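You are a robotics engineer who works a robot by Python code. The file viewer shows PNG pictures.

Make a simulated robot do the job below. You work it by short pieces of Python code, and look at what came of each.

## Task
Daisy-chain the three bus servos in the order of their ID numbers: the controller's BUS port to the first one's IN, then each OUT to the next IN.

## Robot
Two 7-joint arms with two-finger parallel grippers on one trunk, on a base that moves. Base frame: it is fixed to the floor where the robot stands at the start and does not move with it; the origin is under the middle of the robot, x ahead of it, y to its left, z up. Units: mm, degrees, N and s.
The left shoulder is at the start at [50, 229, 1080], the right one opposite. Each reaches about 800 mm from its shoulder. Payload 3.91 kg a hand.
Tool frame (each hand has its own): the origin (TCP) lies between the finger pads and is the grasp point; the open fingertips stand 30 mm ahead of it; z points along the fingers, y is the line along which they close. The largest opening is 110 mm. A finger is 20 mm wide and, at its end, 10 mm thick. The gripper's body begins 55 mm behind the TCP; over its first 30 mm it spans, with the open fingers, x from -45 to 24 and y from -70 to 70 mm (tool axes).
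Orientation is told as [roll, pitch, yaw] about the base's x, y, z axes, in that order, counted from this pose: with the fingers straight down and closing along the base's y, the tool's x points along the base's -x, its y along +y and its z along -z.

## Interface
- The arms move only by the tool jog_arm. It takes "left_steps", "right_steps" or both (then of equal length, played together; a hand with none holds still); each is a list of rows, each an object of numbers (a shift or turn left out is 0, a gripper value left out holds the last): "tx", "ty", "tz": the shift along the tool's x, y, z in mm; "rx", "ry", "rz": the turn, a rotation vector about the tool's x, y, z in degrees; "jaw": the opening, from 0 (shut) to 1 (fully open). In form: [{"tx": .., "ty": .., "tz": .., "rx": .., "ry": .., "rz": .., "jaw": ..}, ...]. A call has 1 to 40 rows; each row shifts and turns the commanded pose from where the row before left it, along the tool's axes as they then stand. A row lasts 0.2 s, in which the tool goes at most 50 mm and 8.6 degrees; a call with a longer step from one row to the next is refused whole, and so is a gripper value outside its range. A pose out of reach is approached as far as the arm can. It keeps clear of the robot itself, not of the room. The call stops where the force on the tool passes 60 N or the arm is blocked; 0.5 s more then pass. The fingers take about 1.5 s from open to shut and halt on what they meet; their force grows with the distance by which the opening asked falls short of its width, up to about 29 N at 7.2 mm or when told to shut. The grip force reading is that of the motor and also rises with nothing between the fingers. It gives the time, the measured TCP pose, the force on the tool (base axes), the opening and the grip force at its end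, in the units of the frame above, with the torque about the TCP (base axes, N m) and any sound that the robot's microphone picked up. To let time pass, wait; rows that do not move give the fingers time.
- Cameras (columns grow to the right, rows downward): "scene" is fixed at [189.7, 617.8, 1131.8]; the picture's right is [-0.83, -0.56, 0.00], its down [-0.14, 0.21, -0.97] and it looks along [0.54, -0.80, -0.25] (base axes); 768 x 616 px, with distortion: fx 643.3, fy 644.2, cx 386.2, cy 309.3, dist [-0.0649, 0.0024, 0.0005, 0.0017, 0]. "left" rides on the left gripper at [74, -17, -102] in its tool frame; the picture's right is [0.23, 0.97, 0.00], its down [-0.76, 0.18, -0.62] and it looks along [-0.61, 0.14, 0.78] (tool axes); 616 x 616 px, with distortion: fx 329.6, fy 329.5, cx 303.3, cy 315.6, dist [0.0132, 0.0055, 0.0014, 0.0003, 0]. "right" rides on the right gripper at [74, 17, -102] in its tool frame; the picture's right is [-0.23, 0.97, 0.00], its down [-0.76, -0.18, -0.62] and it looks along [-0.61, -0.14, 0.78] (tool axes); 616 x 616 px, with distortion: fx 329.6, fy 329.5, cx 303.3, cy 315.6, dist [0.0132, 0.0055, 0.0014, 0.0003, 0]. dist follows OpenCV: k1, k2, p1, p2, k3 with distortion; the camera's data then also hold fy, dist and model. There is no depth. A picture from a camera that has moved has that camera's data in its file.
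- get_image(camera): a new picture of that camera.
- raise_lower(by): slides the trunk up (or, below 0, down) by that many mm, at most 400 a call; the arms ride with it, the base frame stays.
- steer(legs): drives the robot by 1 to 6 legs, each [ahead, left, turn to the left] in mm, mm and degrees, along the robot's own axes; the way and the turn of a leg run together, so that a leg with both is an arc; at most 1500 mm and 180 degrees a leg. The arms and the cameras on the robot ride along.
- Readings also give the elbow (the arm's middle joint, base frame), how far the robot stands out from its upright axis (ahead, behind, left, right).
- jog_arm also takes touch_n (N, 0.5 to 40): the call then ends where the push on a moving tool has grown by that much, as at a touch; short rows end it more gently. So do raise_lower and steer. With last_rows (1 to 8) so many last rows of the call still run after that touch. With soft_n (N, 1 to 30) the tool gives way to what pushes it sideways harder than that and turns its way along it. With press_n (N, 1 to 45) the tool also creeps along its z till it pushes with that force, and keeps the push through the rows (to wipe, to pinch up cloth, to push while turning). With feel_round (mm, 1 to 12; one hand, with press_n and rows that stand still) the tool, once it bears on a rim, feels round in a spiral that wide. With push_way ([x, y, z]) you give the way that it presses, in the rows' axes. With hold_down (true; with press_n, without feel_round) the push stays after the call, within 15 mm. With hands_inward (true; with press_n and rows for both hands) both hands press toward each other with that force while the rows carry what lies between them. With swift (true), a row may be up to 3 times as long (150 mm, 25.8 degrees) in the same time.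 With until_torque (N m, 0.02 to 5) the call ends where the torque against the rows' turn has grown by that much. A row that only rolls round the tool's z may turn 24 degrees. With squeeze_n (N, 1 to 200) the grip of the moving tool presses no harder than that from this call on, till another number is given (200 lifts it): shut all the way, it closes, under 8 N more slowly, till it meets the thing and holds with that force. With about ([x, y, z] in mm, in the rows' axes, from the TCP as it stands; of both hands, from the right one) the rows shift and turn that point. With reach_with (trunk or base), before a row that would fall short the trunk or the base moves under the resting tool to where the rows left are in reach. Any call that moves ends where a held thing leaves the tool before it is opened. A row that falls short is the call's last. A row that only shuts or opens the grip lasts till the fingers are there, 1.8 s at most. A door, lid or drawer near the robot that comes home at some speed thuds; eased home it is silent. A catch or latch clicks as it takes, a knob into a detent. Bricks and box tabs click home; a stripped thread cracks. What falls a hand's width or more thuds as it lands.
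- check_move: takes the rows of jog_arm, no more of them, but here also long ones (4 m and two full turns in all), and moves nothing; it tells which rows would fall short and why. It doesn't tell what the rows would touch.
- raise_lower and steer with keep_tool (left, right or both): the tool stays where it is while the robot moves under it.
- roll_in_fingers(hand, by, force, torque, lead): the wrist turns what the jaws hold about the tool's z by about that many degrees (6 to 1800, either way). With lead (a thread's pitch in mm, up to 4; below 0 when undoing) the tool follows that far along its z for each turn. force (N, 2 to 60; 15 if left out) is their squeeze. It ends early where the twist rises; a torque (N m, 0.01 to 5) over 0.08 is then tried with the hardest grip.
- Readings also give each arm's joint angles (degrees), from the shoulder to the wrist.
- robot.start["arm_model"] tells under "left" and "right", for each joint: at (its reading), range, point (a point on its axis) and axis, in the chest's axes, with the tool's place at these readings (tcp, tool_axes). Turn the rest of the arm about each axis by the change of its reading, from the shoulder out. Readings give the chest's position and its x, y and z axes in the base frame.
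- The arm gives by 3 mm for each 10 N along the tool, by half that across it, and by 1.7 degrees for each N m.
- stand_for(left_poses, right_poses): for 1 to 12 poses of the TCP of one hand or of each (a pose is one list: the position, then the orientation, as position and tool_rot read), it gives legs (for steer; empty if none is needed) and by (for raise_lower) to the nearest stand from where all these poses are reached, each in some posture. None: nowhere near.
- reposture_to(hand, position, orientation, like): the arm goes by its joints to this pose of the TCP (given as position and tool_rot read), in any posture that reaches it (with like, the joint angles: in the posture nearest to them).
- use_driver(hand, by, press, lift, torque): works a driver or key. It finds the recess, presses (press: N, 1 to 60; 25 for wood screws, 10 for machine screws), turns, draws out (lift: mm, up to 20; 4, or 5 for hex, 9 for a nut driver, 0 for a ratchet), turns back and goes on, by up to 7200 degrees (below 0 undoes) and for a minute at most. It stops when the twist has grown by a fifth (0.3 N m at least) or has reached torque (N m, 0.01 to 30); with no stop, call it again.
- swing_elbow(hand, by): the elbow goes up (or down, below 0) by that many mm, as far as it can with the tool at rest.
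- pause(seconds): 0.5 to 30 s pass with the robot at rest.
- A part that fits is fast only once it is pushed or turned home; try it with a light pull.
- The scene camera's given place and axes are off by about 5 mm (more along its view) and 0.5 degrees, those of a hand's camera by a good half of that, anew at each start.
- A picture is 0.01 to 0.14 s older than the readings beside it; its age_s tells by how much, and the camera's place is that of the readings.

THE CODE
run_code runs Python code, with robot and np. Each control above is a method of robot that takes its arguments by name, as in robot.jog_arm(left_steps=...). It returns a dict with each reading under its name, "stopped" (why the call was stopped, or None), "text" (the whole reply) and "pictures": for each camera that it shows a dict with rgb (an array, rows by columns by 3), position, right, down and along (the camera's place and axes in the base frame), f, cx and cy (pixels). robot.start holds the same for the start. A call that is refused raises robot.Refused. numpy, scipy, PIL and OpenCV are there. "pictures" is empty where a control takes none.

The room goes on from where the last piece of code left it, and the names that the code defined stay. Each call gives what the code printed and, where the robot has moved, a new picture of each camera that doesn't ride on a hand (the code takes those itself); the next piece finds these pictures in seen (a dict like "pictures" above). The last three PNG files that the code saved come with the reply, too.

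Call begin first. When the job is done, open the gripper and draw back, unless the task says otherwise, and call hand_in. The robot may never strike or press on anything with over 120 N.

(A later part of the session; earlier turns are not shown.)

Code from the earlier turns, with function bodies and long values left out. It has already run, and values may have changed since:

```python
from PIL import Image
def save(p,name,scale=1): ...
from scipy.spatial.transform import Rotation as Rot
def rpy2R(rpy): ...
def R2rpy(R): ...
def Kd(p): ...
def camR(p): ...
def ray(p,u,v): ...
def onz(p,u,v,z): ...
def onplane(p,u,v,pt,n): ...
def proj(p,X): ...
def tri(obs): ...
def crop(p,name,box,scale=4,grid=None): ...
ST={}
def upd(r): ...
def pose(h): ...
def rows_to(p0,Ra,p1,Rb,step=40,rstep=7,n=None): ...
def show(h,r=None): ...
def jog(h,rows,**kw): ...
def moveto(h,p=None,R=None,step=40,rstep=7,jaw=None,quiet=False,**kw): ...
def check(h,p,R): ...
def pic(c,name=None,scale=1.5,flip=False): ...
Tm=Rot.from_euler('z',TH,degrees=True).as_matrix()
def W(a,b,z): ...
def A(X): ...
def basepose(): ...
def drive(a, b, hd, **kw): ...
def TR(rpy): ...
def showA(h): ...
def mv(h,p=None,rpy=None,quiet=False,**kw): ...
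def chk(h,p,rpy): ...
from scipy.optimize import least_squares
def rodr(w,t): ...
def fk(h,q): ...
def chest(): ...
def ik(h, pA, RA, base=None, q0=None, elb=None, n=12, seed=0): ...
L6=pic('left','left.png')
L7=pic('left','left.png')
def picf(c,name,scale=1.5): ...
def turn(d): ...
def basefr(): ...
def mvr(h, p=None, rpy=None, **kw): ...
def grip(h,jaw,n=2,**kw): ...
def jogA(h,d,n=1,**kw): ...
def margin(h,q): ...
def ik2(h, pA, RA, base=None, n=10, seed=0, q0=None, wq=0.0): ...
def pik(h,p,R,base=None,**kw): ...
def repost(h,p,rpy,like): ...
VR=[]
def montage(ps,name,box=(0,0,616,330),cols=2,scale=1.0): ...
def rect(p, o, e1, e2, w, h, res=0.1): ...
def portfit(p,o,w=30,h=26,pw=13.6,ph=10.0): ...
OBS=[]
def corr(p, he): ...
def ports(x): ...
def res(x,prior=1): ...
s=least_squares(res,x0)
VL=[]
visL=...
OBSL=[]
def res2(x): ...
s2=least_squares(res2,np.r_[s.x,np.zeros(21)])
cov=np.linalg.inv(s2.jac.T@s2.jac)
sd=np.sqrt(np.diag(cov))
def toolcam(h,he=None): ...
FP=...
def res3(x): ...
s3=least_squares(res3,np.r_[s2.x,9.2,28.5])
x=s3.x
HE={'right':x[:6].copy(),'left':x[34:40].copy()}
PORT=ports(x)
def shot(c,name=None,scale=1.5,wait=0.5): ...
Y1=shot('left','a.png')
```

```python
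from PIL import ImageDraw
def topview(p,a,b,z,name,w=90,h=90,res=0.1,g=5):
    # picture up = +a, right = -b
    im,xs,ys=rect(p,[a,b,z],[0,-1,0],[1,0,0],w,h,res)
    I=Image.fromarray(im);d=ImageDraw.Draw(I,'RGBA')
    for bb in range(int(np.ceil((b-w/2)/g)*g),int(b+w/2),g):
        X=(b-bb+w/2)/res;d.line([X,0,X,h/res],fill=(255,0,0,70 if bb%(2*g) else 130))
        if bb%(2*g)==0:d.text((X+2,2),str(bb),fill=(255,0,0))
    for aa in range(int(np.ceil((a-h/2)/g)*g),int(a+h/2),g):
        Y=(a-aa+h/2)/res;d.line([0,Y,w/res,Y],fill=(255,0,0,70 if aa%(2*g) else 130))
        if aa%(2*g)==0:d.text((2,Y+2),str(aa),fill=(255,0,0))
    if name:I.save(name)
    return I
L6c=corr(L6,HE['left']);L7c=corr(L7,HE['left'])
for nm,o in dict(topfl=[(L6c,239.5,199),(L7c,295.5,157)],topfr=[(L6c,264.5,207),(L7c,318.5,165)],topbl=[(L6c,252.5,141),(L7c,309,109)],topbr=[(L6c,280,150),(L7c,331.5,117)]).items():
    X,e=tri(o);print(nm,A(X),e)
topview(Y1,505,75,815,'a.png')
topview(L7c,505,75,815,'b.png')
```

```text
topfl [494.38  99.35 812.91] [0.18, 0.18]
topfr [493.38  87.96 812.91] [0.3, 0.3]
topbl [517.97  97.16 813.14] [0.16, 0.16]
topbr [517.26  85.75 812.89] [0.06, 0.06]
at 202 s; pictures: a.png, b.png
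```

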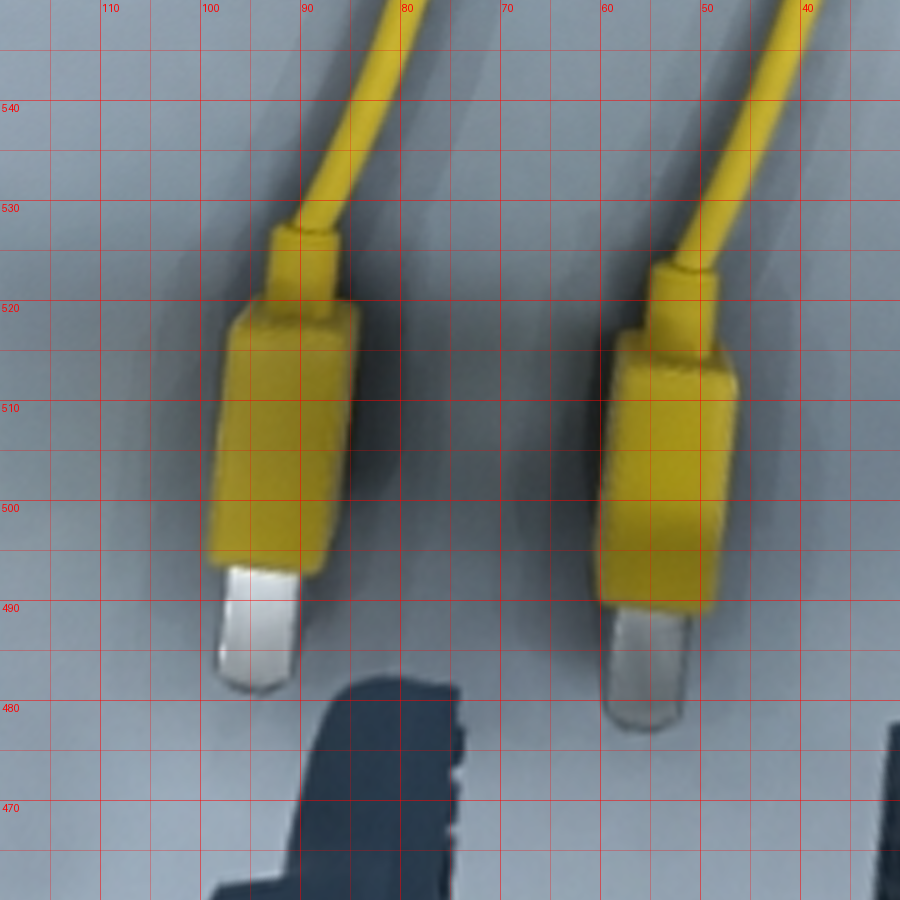

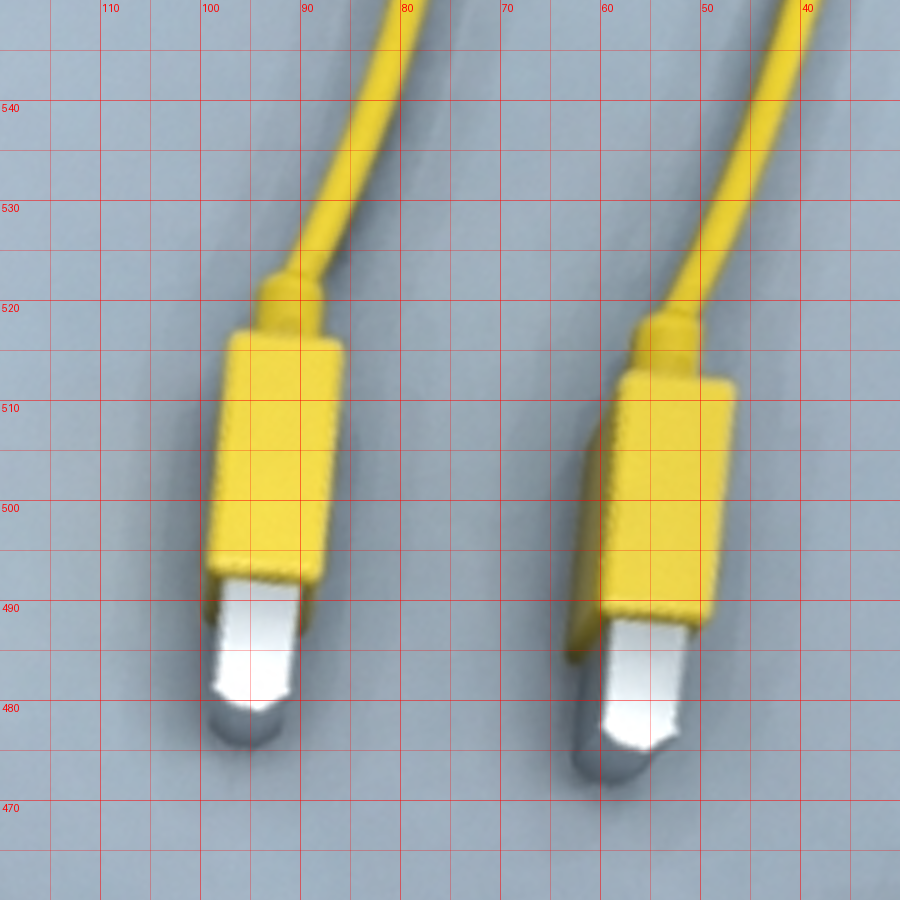

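```python
def settle(h,p,R=None,tol=0.7,n=2,**kw):
    for i in range(n):
        pp,RR=pose(h);e=np.array(p)-A(pp)
        if np.linalg.norm(e)<tol:break
        mv(h,p,R,quiet=True,**kw)
    showA(h)
mv('left',[478,55.5,845],[0,0,174.8],jaw=0.22,quiet=True)
mv('left',[478,55.5,831.5],None,step=4,touch_n=3)
Y2=shot('left','a.png')
topview(Y2,495,55,813.5,'b.png')
showA('left')
```

```text
left A [477.02  54.62 831.3 ] rot [ -0.2   -0.1  175.05] F [-0.14 -0.17 -0.7 ] T [ 0.01 -0.    0.01] w 23.8 g 0.0 elb [ 517.46  318.89 1155.9 ] q [82.0, 1.7, -118.4, 99.2, -103.7, 63.8, 97.5] stop None t 204.4
   > left joints allow a turn about the tool's z of: [270.0, -110.0]
   > stops so far: 1
left A [477.3   54.96 831.1 ] rot [ -0.2   -0.1  175.05] F [-0.68 -0.25 -0.1 ] T [-0.03  0.01  0.01] w 23.8 g 0.0 elb [ 514.32  321.68 1158.7 ] q [82.0, 1.7, -118.4, 99.2, -103.7, 63.7, 97.4] stop None t 204.9
   > stops so far: 1
at 205 s; pictures: scene, a.png, b.png
```

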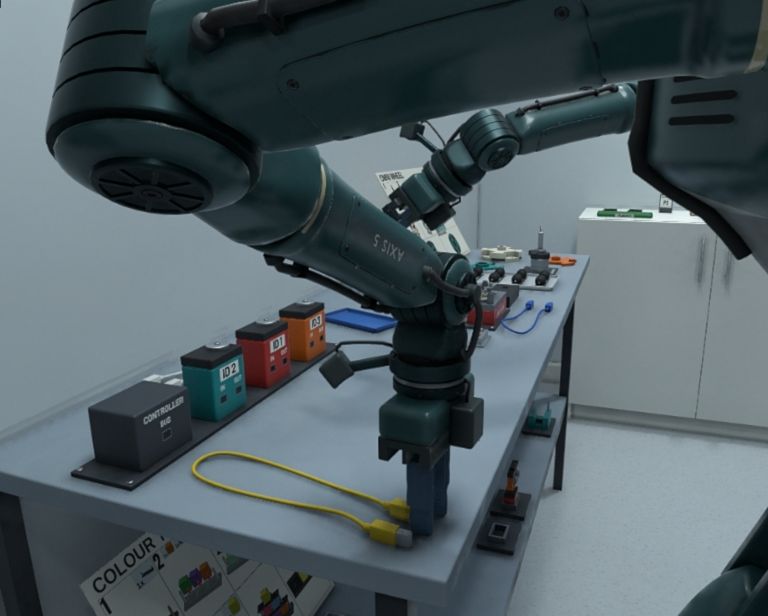

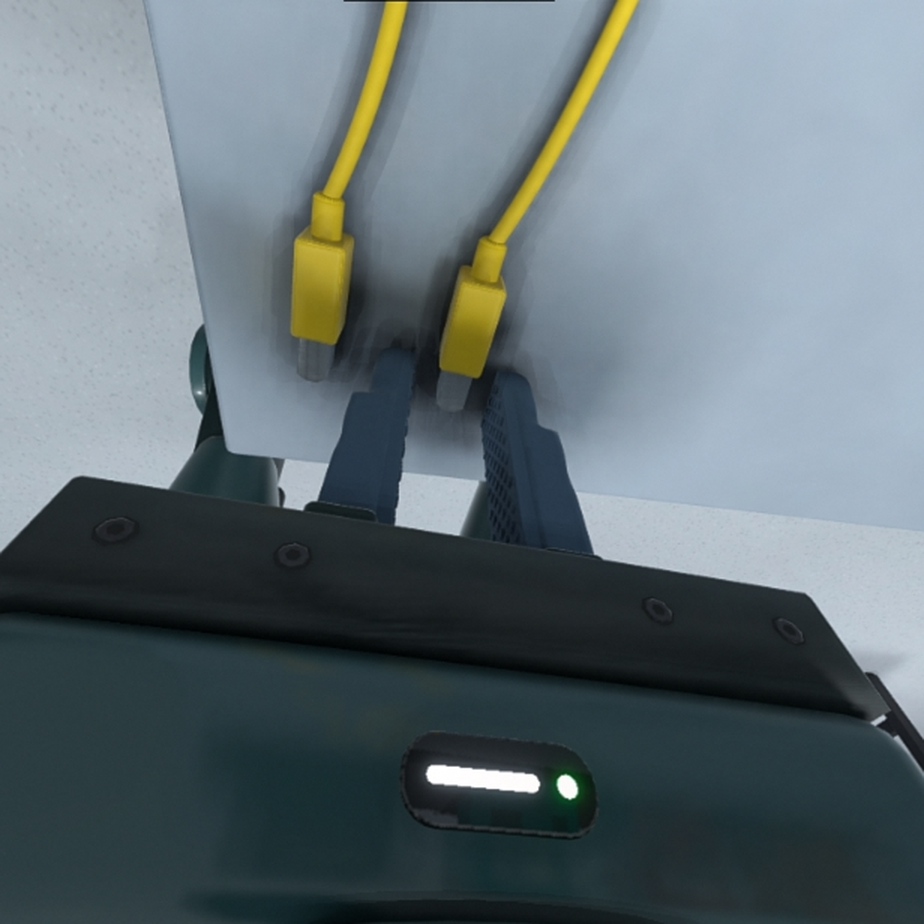

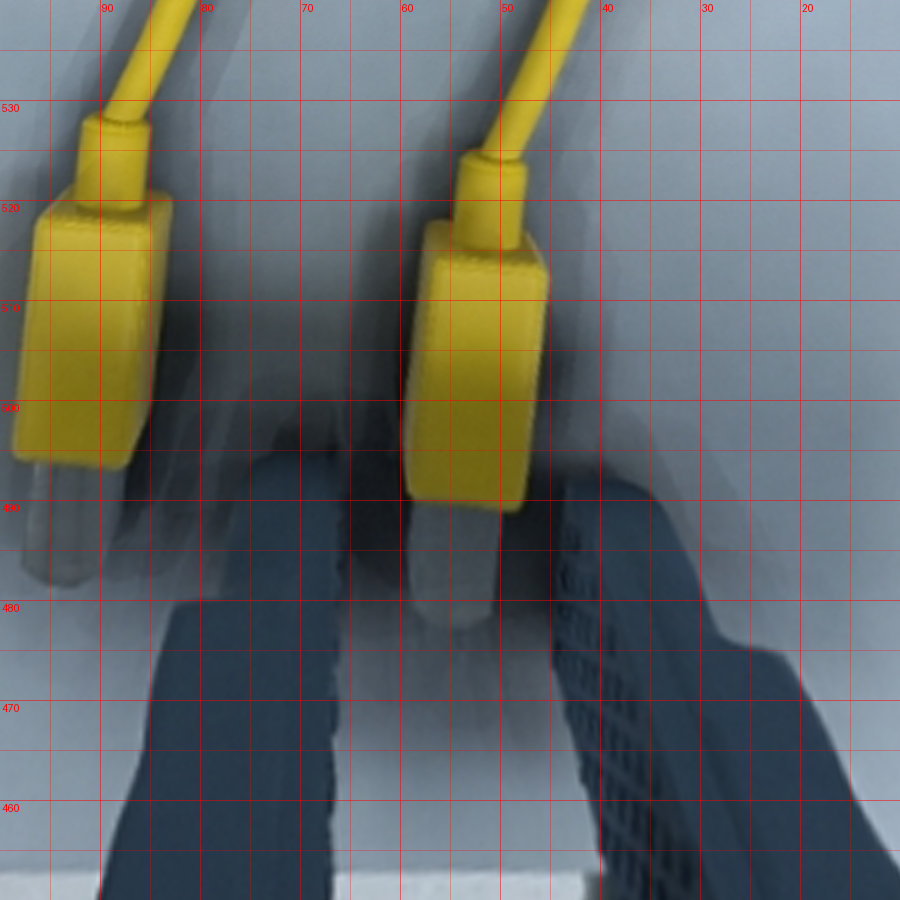

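```python
TC={h:toolcam(h) for h in('left','right')}
def intool(h,p):
    q=dict(TC[h]);q['rgb']=p['rgb'];return q
def camtool(h,p):
    # tool pose (world) that goes with this picture's camera pose
    R=camR(p).T@camR(TC[h]); return np.array(p['position'])-R@TC[h]['position'],R
t,R=camtool('left',Y2);print(A(t),R.T@(W(489.6,53.5,806.5)-t))
d=R.T@(W(489.6,53.5,806.5)-t)
jog('left',[dict(tx=float(d[0]-11.0),ty=float(d[1]+0.3),tz=0.5)])
grip('left',0.0,n=3)
Y3=shot('left')
jogA('left',[0,0,25],3);showA('left')
Y4=shot('left')
montage([Y3,Y4],'a.png',(220,120,400,320),2,3.3)
```

```text
[478.    54.62 830.9 ] [11.67  0.19 24.39]
left A [477.25  55.18 830.  ] rot [ -0.2   -0.1  175.05] F [ 0.11  0.49 -0.6 ] T [-0.01  0.   -0.02] w 6.9 g 28.8 elb [ 517.33  318.3  1157.7 ] q [81.8, 1.6, -118.4, 98.9, -103.7, 63.7, 97.3] stop None t 206.8
   > left joints allow a turn about the tool's z of: [270.0, -110.0]
   > stops so far: 1
left A [477.89  54.83 855.6 ] rot [ -0.2   -0.1  175.05] F [ 0.36  0.22 -0.6 ] T [-0.   -0.01 -0.02] w 6.9 g 28.8 elb [ 520.66  322.86 1171.5 ] q [84.5, 2.4, -116.1, 101.4, -101.4, 65.8, 97.5] stop None t 208.3
   > left joints allow a turn about the tool's z of: [270.0, -110.0]
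   > stops so far: 1
at 209 s; pictures: scene, a.png
```

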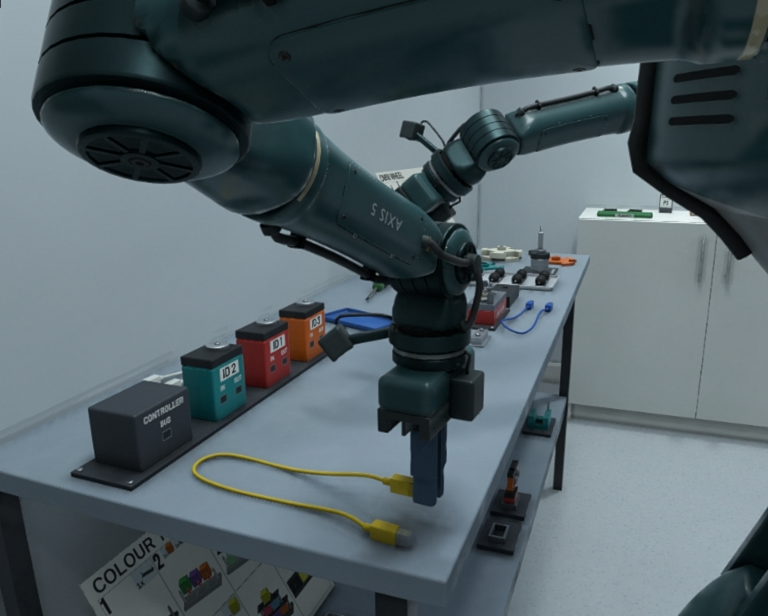

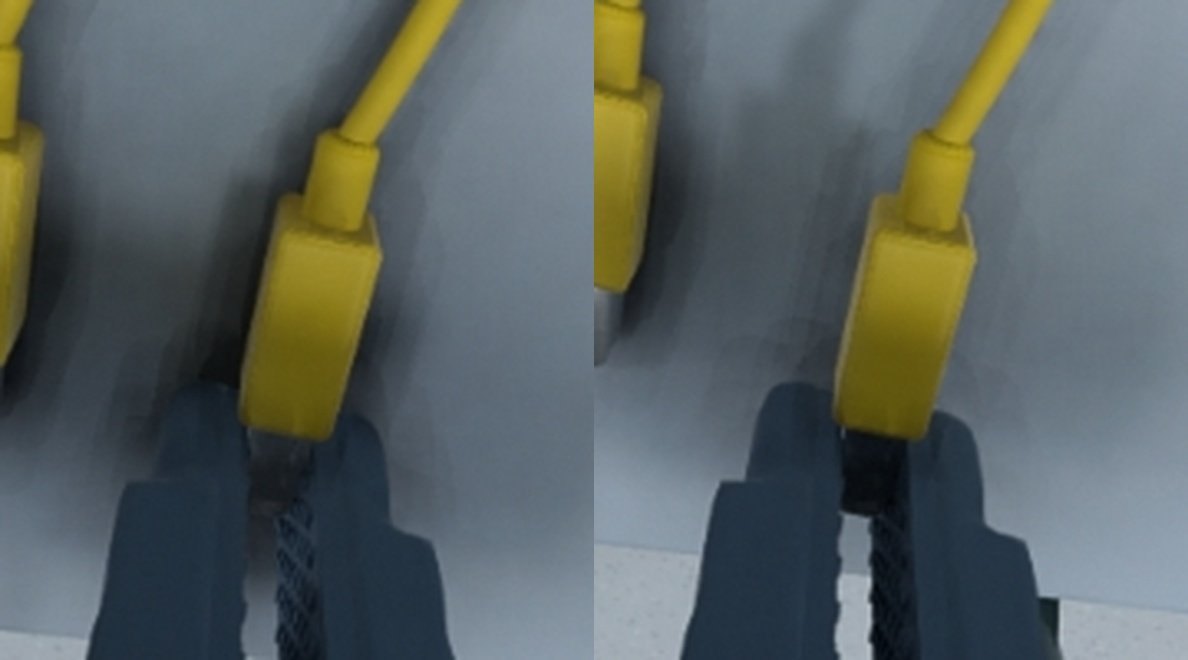

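```python
def RA_(rpy):
    rpy=np.array(rpy,float); return TR(rpy) if rpy.shape==(3,) else Tm@rpy
def path_rows(h,wps,step=30,rstep=6):
    p,R=pose(h);rows=[]
    for pa,rpy in wps:
        p1=p if pa is None else W(*pa);R1=R if rpy is None else RA_(rpy)
        rows+=rows_to(p,R,p1,R1,step,rstep);p,R=p1,R1
    return rows
def chkpath(h,wps):
    rows=path_rows(h,wps,48,8.4)
    if len(rows)>40: rows=path_rows(h,wps,100,17)
    r=robot.check_move(**{h+'_steps':rows});print(len(rows),'rows:',r['text']);return 'every row is in reach' in r['text']
def path(h,wps,step=30,rstep=6,force=False,**kw):
    if not chkpath(h,wps) and not force: return None
    rows=path_rows(h,wps,step,rstep)
    for i in range(0,len(rows),40):
        r=jog(h,rows[i:i+40],**kw)
        if r['stopped'] or 'out of reach' in r['text']: break
    showA(h);return r
wps=[([540,50,930],[0,0,130]),([600,30,950],[-40,0,70]),([650,0,950],[-90,0,0])]
path('left',wps)
Y5=shot('left','a.png')
```

```text
26 rows: every row is in reach
left A [650.25  -0.25 949.7 ] rot [-89.9    0.1   -0.25] F [-0.21  0.87 -0.2 ] T [-0.01  0.02  0.02] w 6.9 g 29.3 elb [ 495.32  391.08 1113.7 ] q [73.1, 14.9, -115.3, 67.2, -144.9, -45.4, -50.1] stop None t 216.3
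   > left joints allow a turn about the tool's z of: [130.0, -230.0]
   > stops so far: 1
at 217 s; pictures: scene, a.png
```

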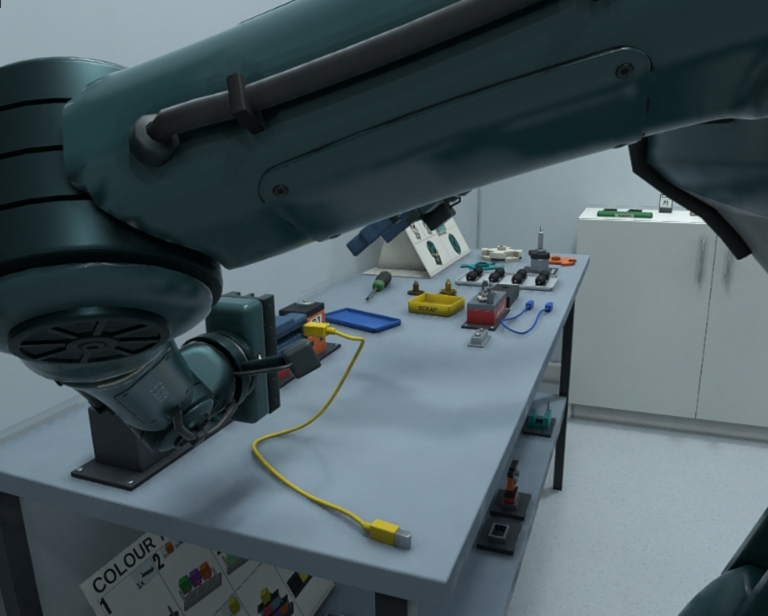

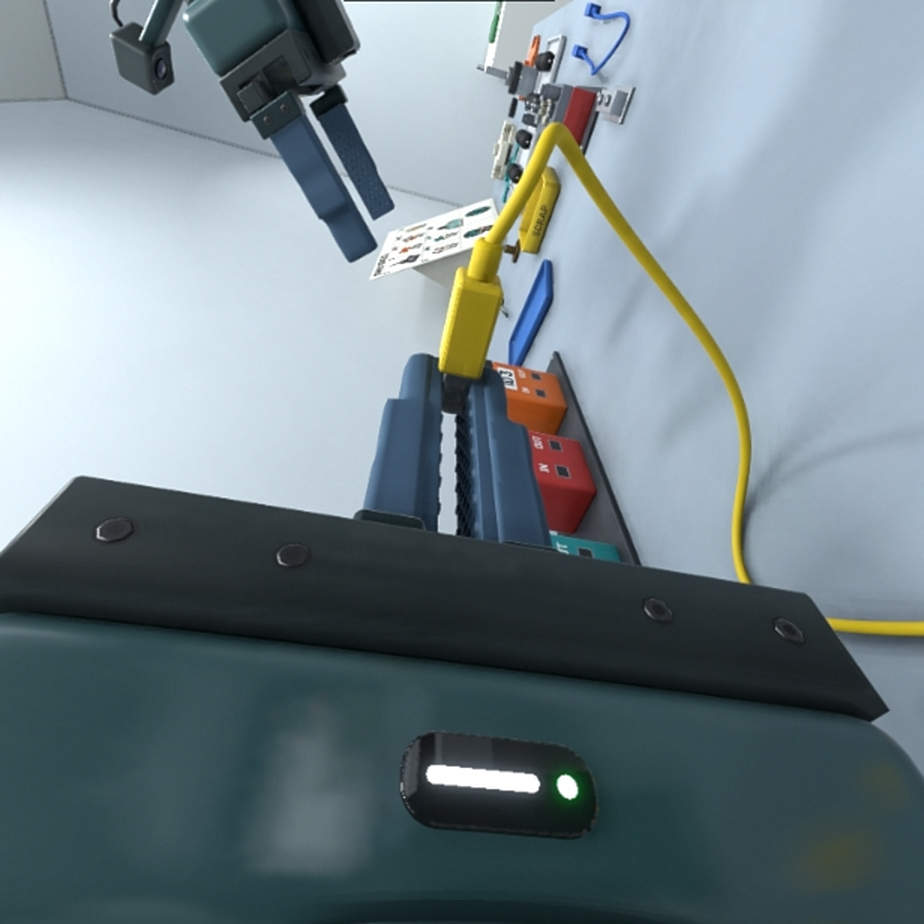

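```python
def plug_edges():
    E=[]
    def box(x0,x1,y,z):
        c=[np.array([x,sy*y,sz*z]) for x in(x0,x1) for sy in(-1,1) for sz in(-1,1)]
        for i in range(8):
            for j in range(i+1,8):
                if bin(i^j).count('1')==1:E.append((c[i],c[j]))
    box(-24,0,7,6);box(0,12,6,4);E.append((np.array([-24,0,0]),np.array([-33,0,0])));return E
def overlay(p,poses,box=None,scale=4,extra=None):
    # poses: list of (origin,R) in the same frame as camera p
    if box is None:
        c=proj(p,poses[0][0])[0];box=(int(c[0])-70,int(c[1])-80,int(c[0])+70,int(c[1])+80)
    im=Image.fromarray(p['rgb']).crop(box);im=im.resize((int(im.width*scale),int(im.height*scale)),Image.BICUBIC);d=ImageDraw.Draw(im)
    f=lambda X:[tuple((uv+0.5-box[:2])*scale) for uv in proj(p,X)]
    for (o,R),col in zip(poses,[(255,0,0),(0,255,0),(255,0,255)]):
        for a,b in plug_edges(): d.line(f([o+R@a,o+R@b]),fill=col)
    for L in (extra or []): d.line(f(L),fill=(0,255,255))
    for x in range((box[0]//10+1)*10,box[2],10):
        X=(x+0.5-box[0])*scale; d.line([X,0,X,6],fill=(255,0,0)); d.text((X+2,6),str(x),fill=(255,0,0))
    for y in range((box[1]//10+1)*10,box[3],10):
        Y=(y+0.5-box[1])*scale; d.line([0,Y,6,Y],fill=(255,0,0)); d.text((8,Y-5),str(y),fill=(255,0,0))
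    return im
def hcat(ims,name):
    M=Image.new('RGB',(sum(i.width for i in ims),max(i.height for i in ims)));x=0
    for i in ims:M.paste(i,(x,0));x+=i.width
    M.save(name)
# plug in left tool frame: X=-x, Y(wide)=-z
PL=(np.array([11.,0,24]),np.c_[[-1,0,0],[0,0,-1],[0,-1,0]].astype(float))
def plugworld(h,P,p=None):
    t,R=pose(h) if p is None else camtool(h,p); return t+R@P[0],R@P[1]
PHI=50
def grasp_from_plug(o,R,phi=PHI,back=13.5,d=6):
    s_,c_=np.sin(np.radians(phi)),np.cos(np.radians(phi))
    z=s_*R[:,0]-c_*R[:,2];x=c_*R[:,0]+s_*R[:,2];G=np.c_[x,np.cross(z,x),z]
    return o-back*R[:,0]-(30-d)*z,G
o,R=plugworld('left',PL);print(A(o),Tm.T@R,np.linalg.det(R))
g,G=grasp_from_plug(o,R)
pre=g-45*G[:,2]
jog('right',[dict(jaw=0.3)])
path('right',[(A(pre)+[0,-60,20],Tm.T@G),(A(pre),Tm.T@G)])
H1=shot('right','a.png');H2=shot('left',wait=0)
hcat([overlay(H1,[plugworld('left',PL,H2)]),overlay(H2,[plugworld('left',PL,H2)])],'b.png')
```

```text
[638.94 -24.66 949.58] [[ 1.  0.  0.]
 [-0.  1. -0.]
 [-0.  0.  1.]] 0.9999999999999999
7 rows: every row is in reach
right A [572.66 -23.48 995.6 ] rot [ -0.5   49.7  179.25] F [1.24 0.02 0.3 ] T [-0.01  0.    0.01] w 33.3 g 0.0 elb [ 456.55 -317.19 1173.8 ] q [82.0, 40.7, -104.9, 137.5, 22.0, -91.3, -76.8] stop None t 220.9
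   > right joints allow a turn about the tool's z of: [300.0, -140.0]
   > stops so far: 1
at 221 s; pictures: scene, a.png, b.png
```

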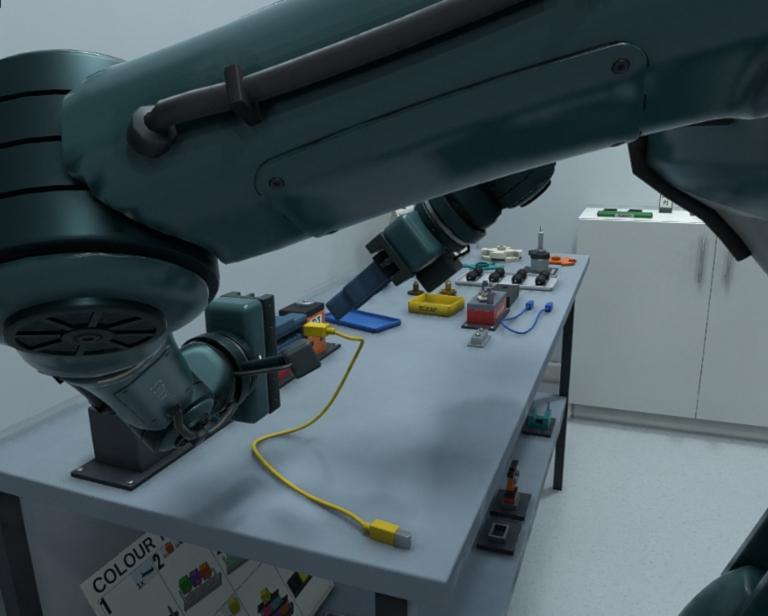

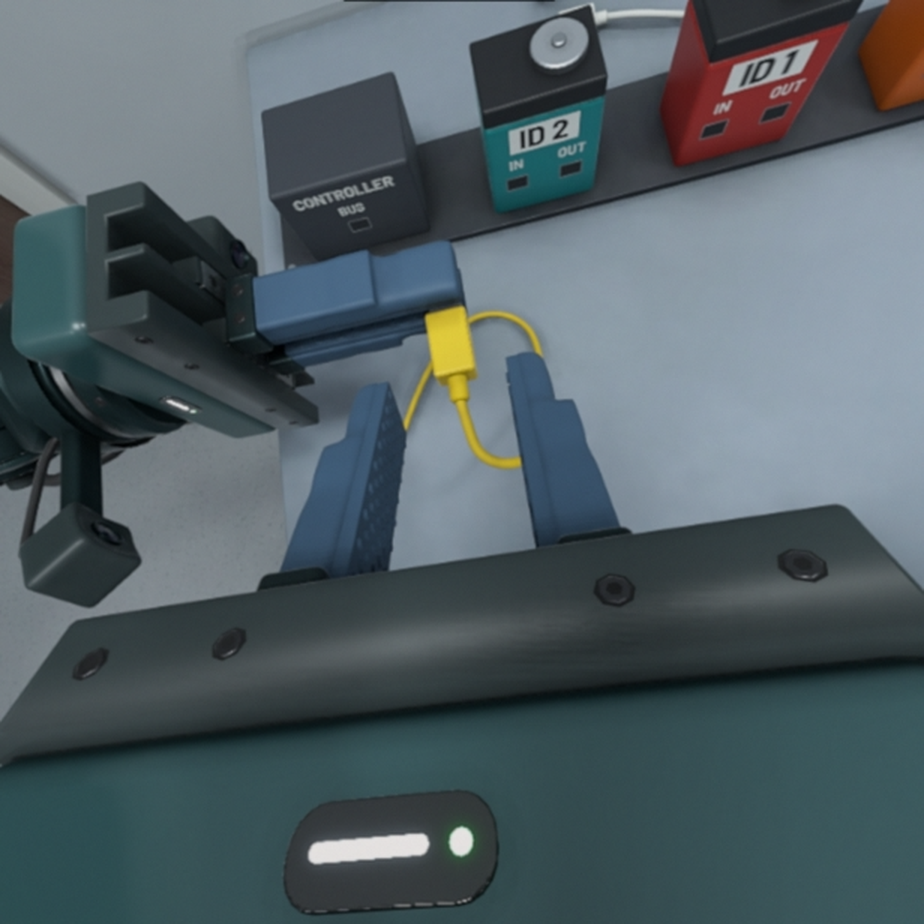

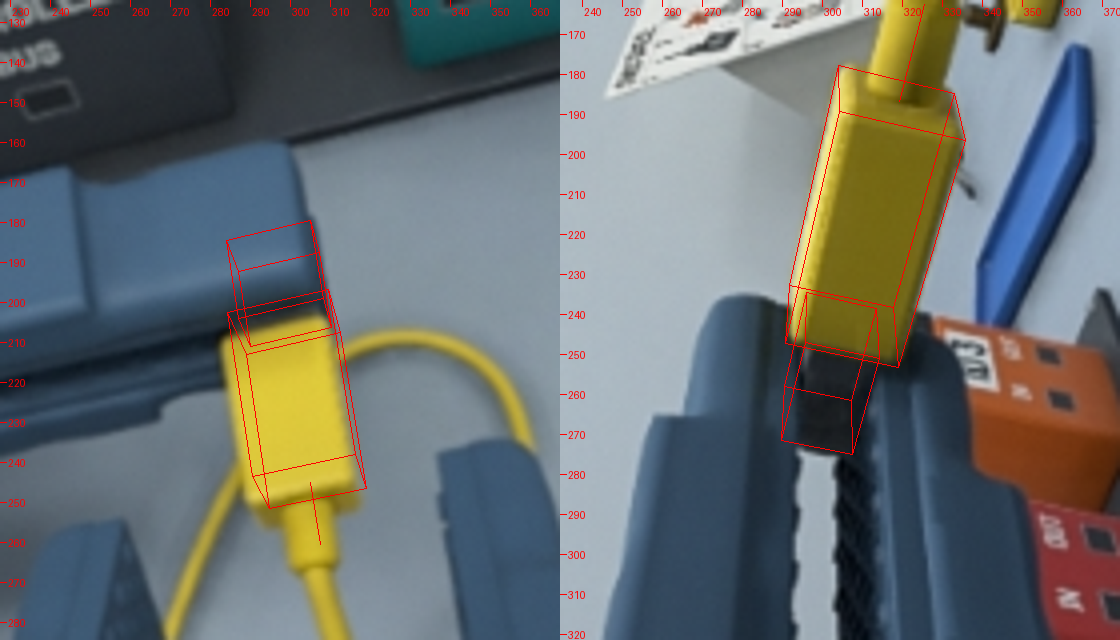

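```python
def finger_lines(t,R,w):
    L=[]
    for sy in(-1,1):
        L.append([t+R@np.array(v) for v in [(9.4,sy*w/2,-20),(9.4,sy*w/2,28.5),(-9.4,sy*w/2,28.5),(-9.4,sy*w/2,-20)]])
    return L
o,R=plugworld('left',PL);o=o+W(-2.5,0.8,0)
g,G=grasp_from_plug(o,R)
mv('right',A(g-8*G[:,2]),Tm.T@G,step=10,jaw=0.24,touch_n=3)
H1=shot('right');H2=shot('left','a.png',wait=0)
def both(H1,H2,name='b.png',P=None):
    P=[plugworld('left',PL,H2)] if P is None else P
    ex=finger_lines(*camtool('right',H1),ST['right_gripper_width'])
    hcat([overlay(H1,P,extra=ex),overlay(H2,P,extra=ex)],name)
both(H1,H2)
```

```text
right A [600.27 -22.28 970.9 ] rot [  0.2   49.8  179.75] F [0.85 0.11 0.1 ] T [0.01 0.03 0.01] w 26.5 g 0.1 elb [ 456.97 -317.18 1162.6 ] q [80.0, 40.0, -106.5, 130.8, 19.1, -85.9, -78.0] stop None t 223.2
   > right joints allow a turn about the tool's z of: [300.0, -130.0]
   > stops so far: 1
at 224 s; pictures: scene, a.png, b.png
```

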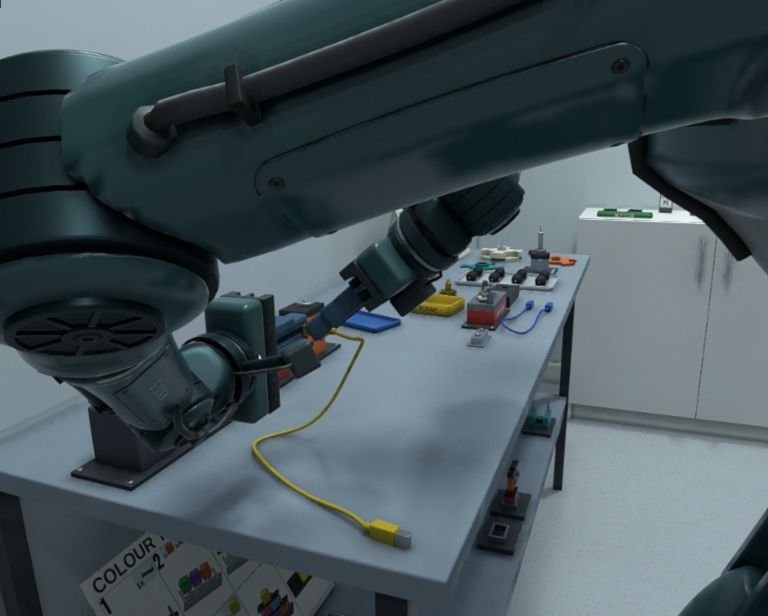

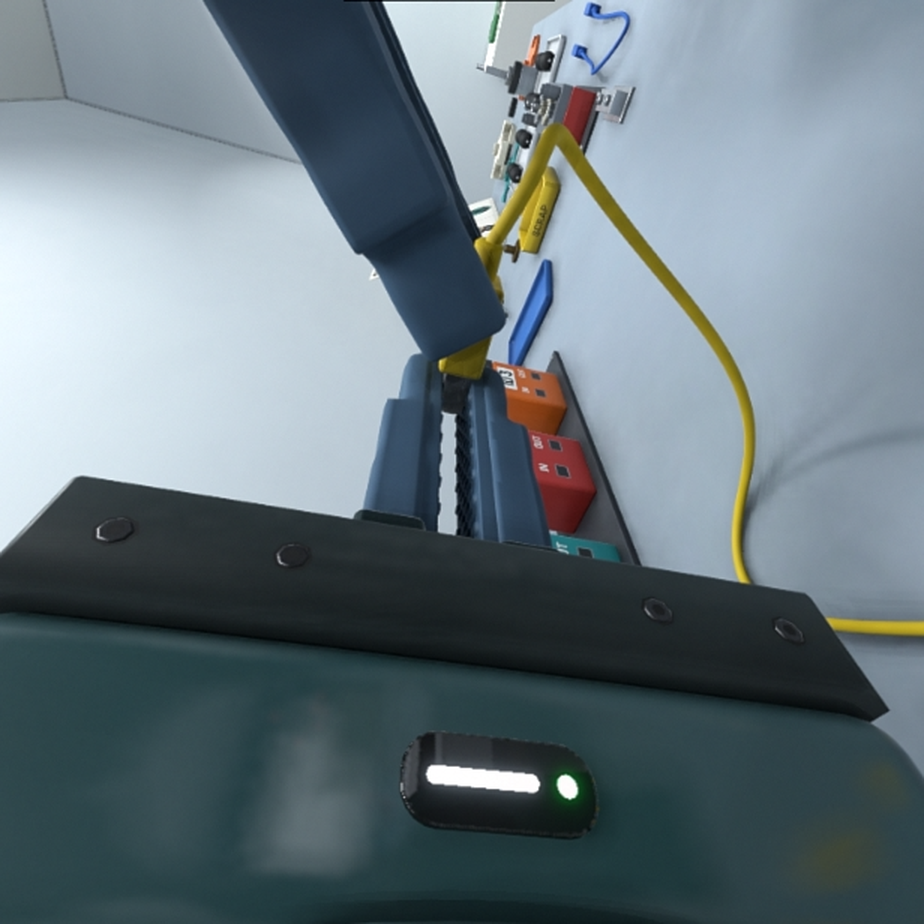

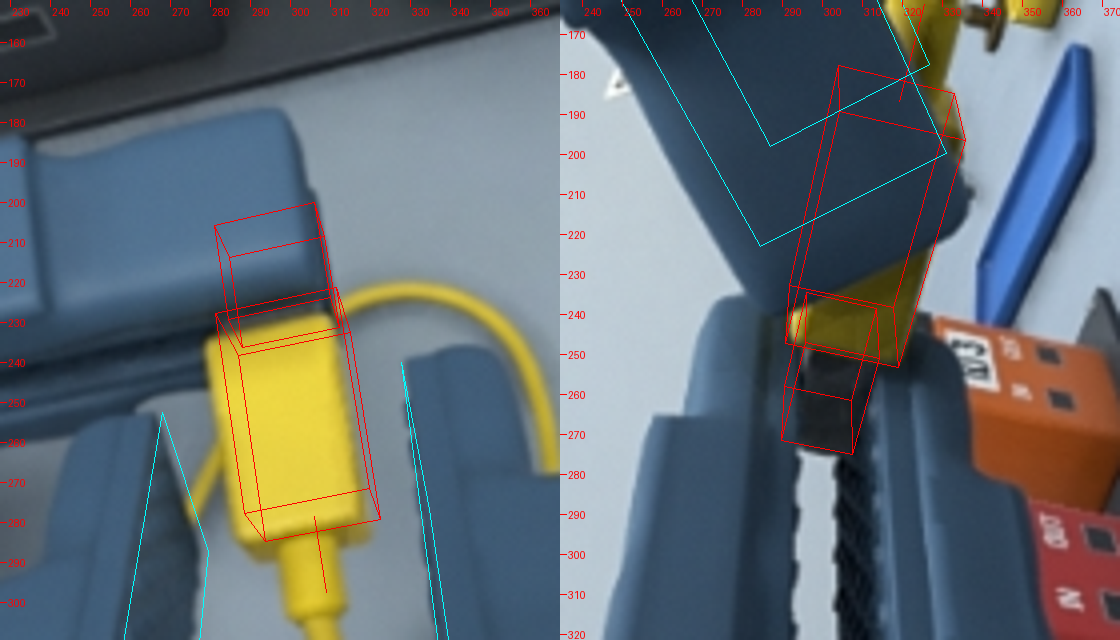

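```python
def fit_top(p,uv,o,R,free='xy',pts=None):
    # shift plug along its own axes so that top corners (FL,FR,RR,RL) match
    if pts is None: pts=np.array([[0,7,6],[0,-7,6],[-24,-7,6],[-24,7,6.]])
    idx=['xyz'.index(c) for c in free]
    def f(x):
        d=np.zeros(3);d[idx]=x;return (proj(p,o+(pts+d)@R.T)-np.array(uv)).ravel()
    s=least_squares(f,np.zeros(len(idx)));d=np.zeros(3);d[idx]=s.x;print('shift',d,'res',s.fun);return o+R@d
o,R=plugworld('left',PL,H2)
o2=fit_top(H1,[(278.5,234.5),(309,227),(318,277.5),(285.5,284.5)],o,R)
o3=fit_top(H1,[(278.5,234.5),(309,227),(318,277.5),(285.5,284.5)],o,R,'xyz')
t,Rr=camtool('right',H1);g,G=grasp_from_plug(o2,R)
d=Rr.T@(g-t);print(d,Rot.from_matrix(Rr.T@G).as_rotvec(degrees=True))
jog('right',[dict(tx=float(d[0]/2),ty=float(d[1]/2),tz=float(d[2]/2))]*2,touch_n=3);showA('right')
H1=shot('right');H2=shot('left',wait=0);both(H1,H2)
```

```text
shift [-2.61  1.56  0.  ] res [ 0.4  -0.58 -0.    0.48 -0.84  0.56  0.48 -0.45]
shift [-3.08  1.41  1.18] res [ 0.23 -0.78  0.09  0.22 -0.67  0.74  0.37 -0.22]
[-1.23 -1.18  8.69] [0.1  0.11 0.08]
right A [604.96 -22.45 963.6 ] rot [  0.1   49.9  179.85] F [-0.46 -0.2   0.8 ] T [-0.01 -0.04 -0.01] w 26.5 g 0.1 elb [ 460.79 -313.15 1158.3 ] q [79.4, 39.6, -106.8, 129.2, 18.3, -84.8, -78.0] stop None t 224.6
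   > right joints allow a turn about the tool's z of: [300.0, -130.0]
   > stops so far: 1
at 225 s; pictures: scene, b.png
```

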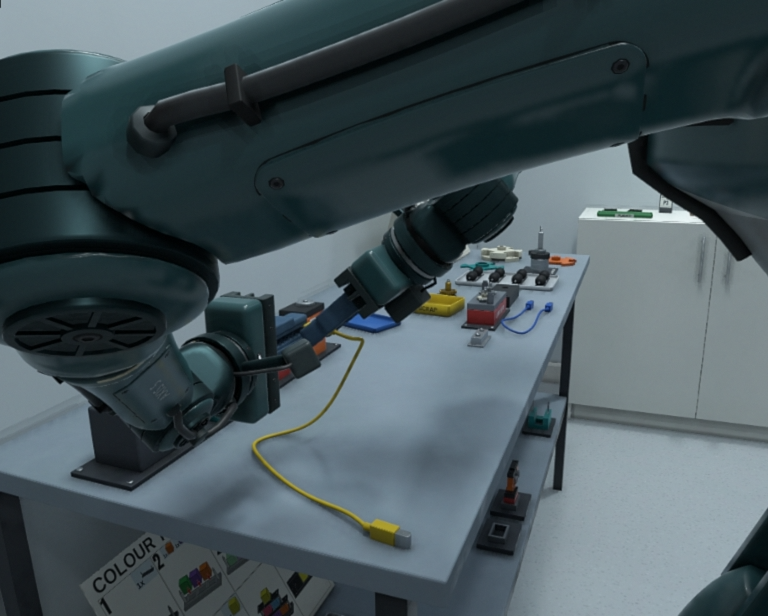

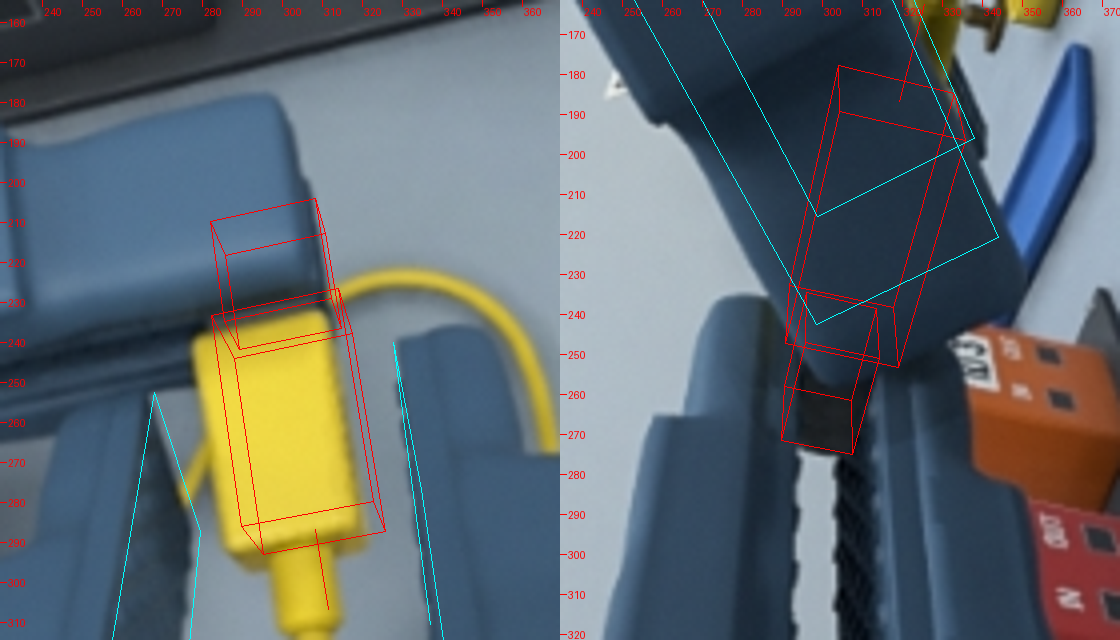

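```python
grip('right',0.0,n=3);showA('left')
H1=shot('right');H2=shot('left',wait=0)
o,R=plugworld('left',PL,H2)
grip('left',0.25)
jog('left',[dict(tz=-15)]*3);showA('left')
H3=shot('right');H4=shot('left','a.png',wait=0)
hcat([overlay(H1,[(o2,R)]),overlay(H3,[(o2,R)])],'b.png')
```

```text
right A [604.99 -22.77 963.3 ] rot [  0.1   49.9  179.95] F [-0.18  0.97 -0.1 ] T [-0.01  0.03  0.08] w 14.0 g 29.0 elb [ 458.51 -314.56 1161.7 ] q [79.4, 39.7, -106.9, 129.2, 18.3, -84.7, -78.1] stop None t 226.5
   > right joints allow a turn about the tool's z of: [300.0, -130.0]
   > stops so far: 1
left A [650.04  -0.71 949.6 ] rot [-89.9    0.1   -0.25] F [-0.09 -0.8  -0.5 ] T [0.04 0.02 0.  ] w 6.9 g 28.7 elb [ 502.2   388.44 1118.3 ] q [73.8, 14.6, -116.4, 67.3, -143.5, -45.7, -50.8] stop None t 226.5
   > right joints allow a turn about the tool's z of: [300.0, -130.0]
   > stops so far: 1
left A [649.36  -0.14 950.  ] rot [-89.9    0.1   -0.35] F [-0.75 -0.13  0.4 ] T [-0.01 -0.03  0.  ] w 27.5 g 0.0 elb [ 502.2   388.44 1118.3 ] q [73.8, 14.6, -116.4, 67.3, -143.5, -45.7, -50.8] stop None t 228.2
   > left joints allow a turn about the tool's z of: [130.0, -230.0]
   > stops so far: 1
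left A [650.32  45.87 949.7 ] rot [-89.9    0.1   -0.35] F [ 1.13 -0.88  0.5 ] T [-0.   -0.02  0.  ] w 27.5 g 0.0 elb [ 491.59  422.78 1125.7 ] q [75.2, 20.9, -117.9, 71.1, -144.8, -48.7, -50.7] stop None t 229.2
   > left joints allow a turn about the tool's z of: [130.0, -230.0]
   > stops so far: 1
at 230 s; pictures: scene, a.png, b.png
```

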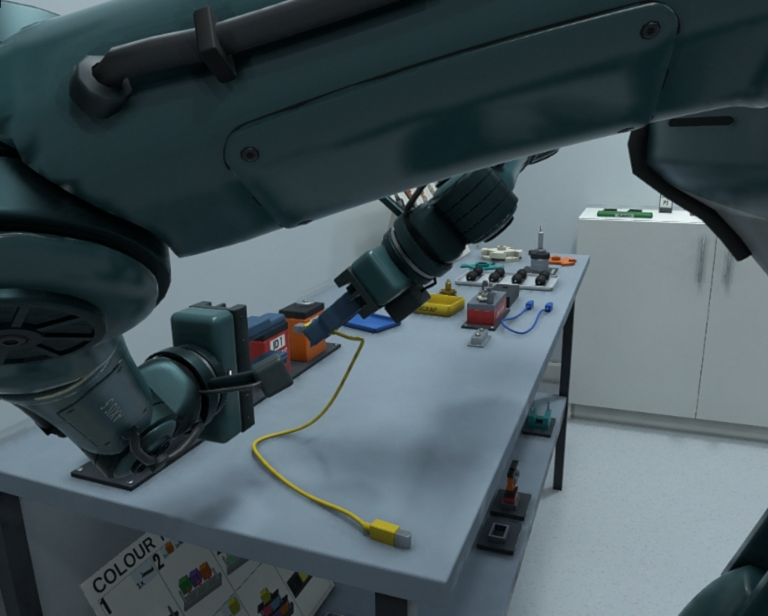

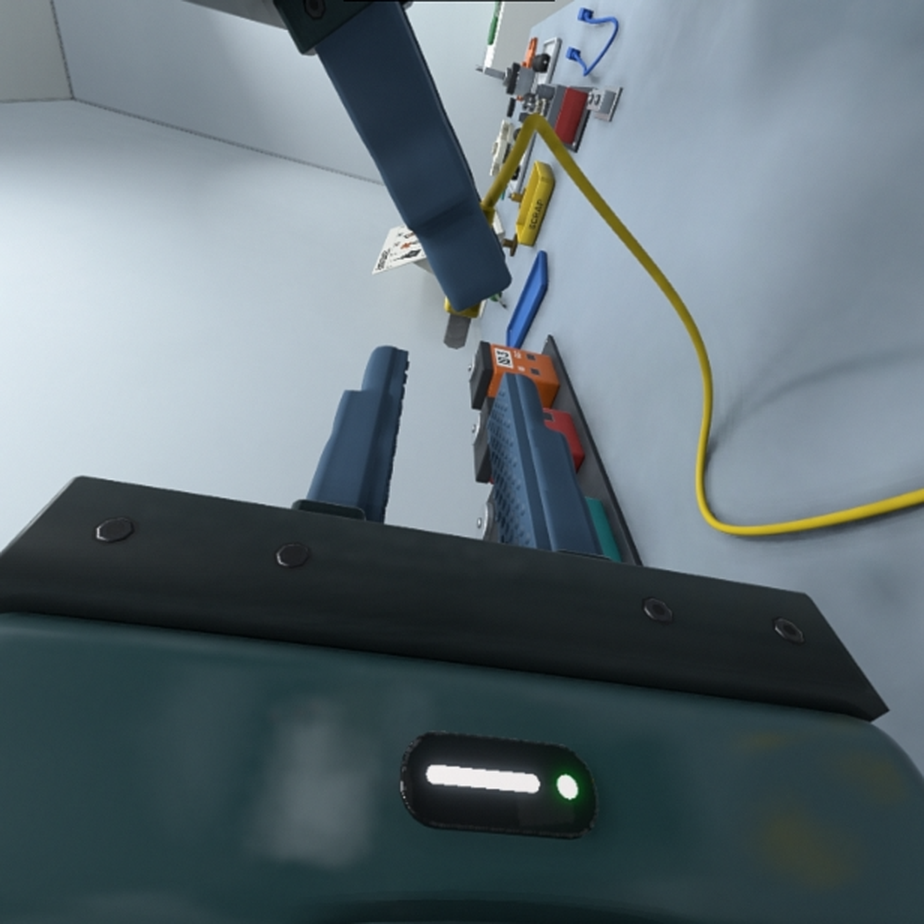

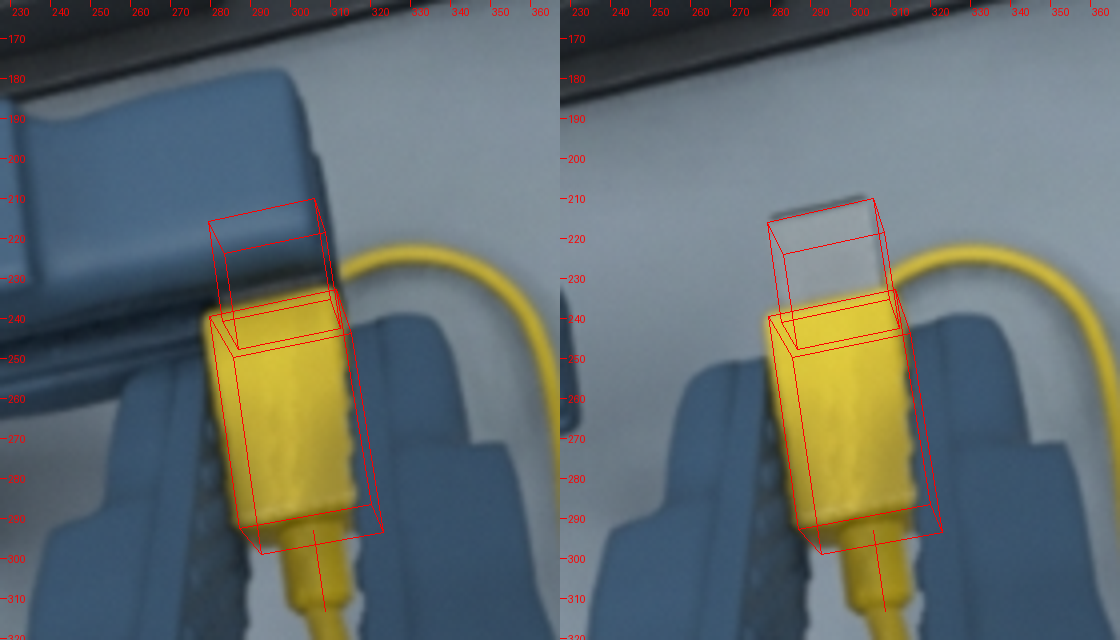

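```python
t,Rr=camtool('right',H3);PR=(Rr.T@(o2-t),Rr.T@R);PR[0][1]=0;print(PR)
TIP=13.
def tool_for_plug(P,o,R=np.eye(3)):
    # o,R plug pose in A frame -> tool pose in A frame
    Rt=R@P[1].T;return np.array(o)-Rt@P[0],Rt
PR=(PR[0],grasp_from_plug(np.zeros(3),np.eye(3))[1].T)
path('left',[([680,170,950],None),([750,190,890],None)])
def port_lines(n):
    P=PORT[n];return [[W(*(P+[0,sy*6.9,sz*5.1])) for sy,sz in[(1,1),(-1,1),(-1,-1),(1,-1),(1,1)]]]
g,G=tool_for_plug(PR,PORT['bus']-[TIP+8,0,0])
path('right',[(g+[-40,0,40],G),(g+[-10,0,0],G)],step=20)
mv('right',g,G,step=5,touch_n=3)
def look(n,name='b.png',h='right',P=None,other=True):
    H1=shot(h);Pw=plugworld(h,PR if P is None else P,H1);ims=[overlay(H1,[Pw],extra=port_lines(n))]
    H2=None
    if other:
        H2=shot('left' if h=='right' else 'right',wait=0);c=proj(H2,W(*PORT[n]))[0].astype(int);ims.append(overlay(H2,[Pw],(c[0]-35,c[1]-40,c[0]+35,c[1]+40),8,extra=port_lines(n)))
    hcat(ims,name);print('tip by camera pose',A(Pw[0]+TIP*Pw[1][:,0])-PORT[n]);return H1,H2
H1,H2=look('bus');save(H2,'a.png',1.5)
```

```text
(array([ 8.71,  0.  , 34.25]), array([[ 0.64,  0.  ,  0.77],
       [ 0.  , -1.  ,  0.  ],
       [ 0.77, -0.  , -0.64]]))
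5 rows: left hand would fall short: row 5 (row 5: the arm is stretched; short by 20.0 mm and 0.0 degrees; the last pose is in reach with the trunk moved by -50.0 mm; with reach_with the robot looks for a place from which the rows are in reach)
5 rows: every row is in reach
right A [663.44  23.46 909.5 ] rot [ -1.8   50.   179.55] F [-0.17  0.14  0.6 ] T [0.02 0.04 0.05] w 13.9 g 28.7 elb [ 481.25 -264.65 1127.7 ] q [74.1, 28.8, -106.4, 109.3, 15.6, -74.7, -78.5] stop stopped in row 8 (left hand): the force on the tool passed its limit at 63 N (the readings are from after the stop) (hand on the other arm); the commanded pose is now the measured one t 231.6
   > right joints allow a turn about the tool's z of: [260.0, -130.0]
   > stops so far: 2, the hardest at 63 N
   > stopped in row 8 (left hand): the force on the tool passed its limit at 63 N (the readings are from after the stop) (hand on the other arm); the commanded pose is now the measured one
right A [663.89  24.08 909.3 ] rot [ -1.9   50.   179.55] F [-0.65 -0.15 -0.1 ] T [-0.01  0.02 -0.02] w 13.9 g 28.5 elb [ 481.25 -264.65 1127.7 ] q [74.0, 28.9, -106.4, 109.5, 15.6, -74.8, -78.5] stop stopped in row 2 (right hand): the force on the tool changed by as much as was asked (hand on the other arm); the commanded pose now lies on the row's line, as far along as the tool got t 232.6
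   > right joints allow a turn about the tool's z of: [260.0, -130.0]
   > stops so far: 2, the hardest at 63 N
   > stopped in row 2 (right hand): the force on the tool changed by as much as was asked (hand on the other arm); the commanded pose now lies on the row's line, as far along as the tool got
tip by camera pose [-76.62 -13.87  64.78]
at 233 s; hardest force stop 63 N; pictures: scene, b.png, a.png
```

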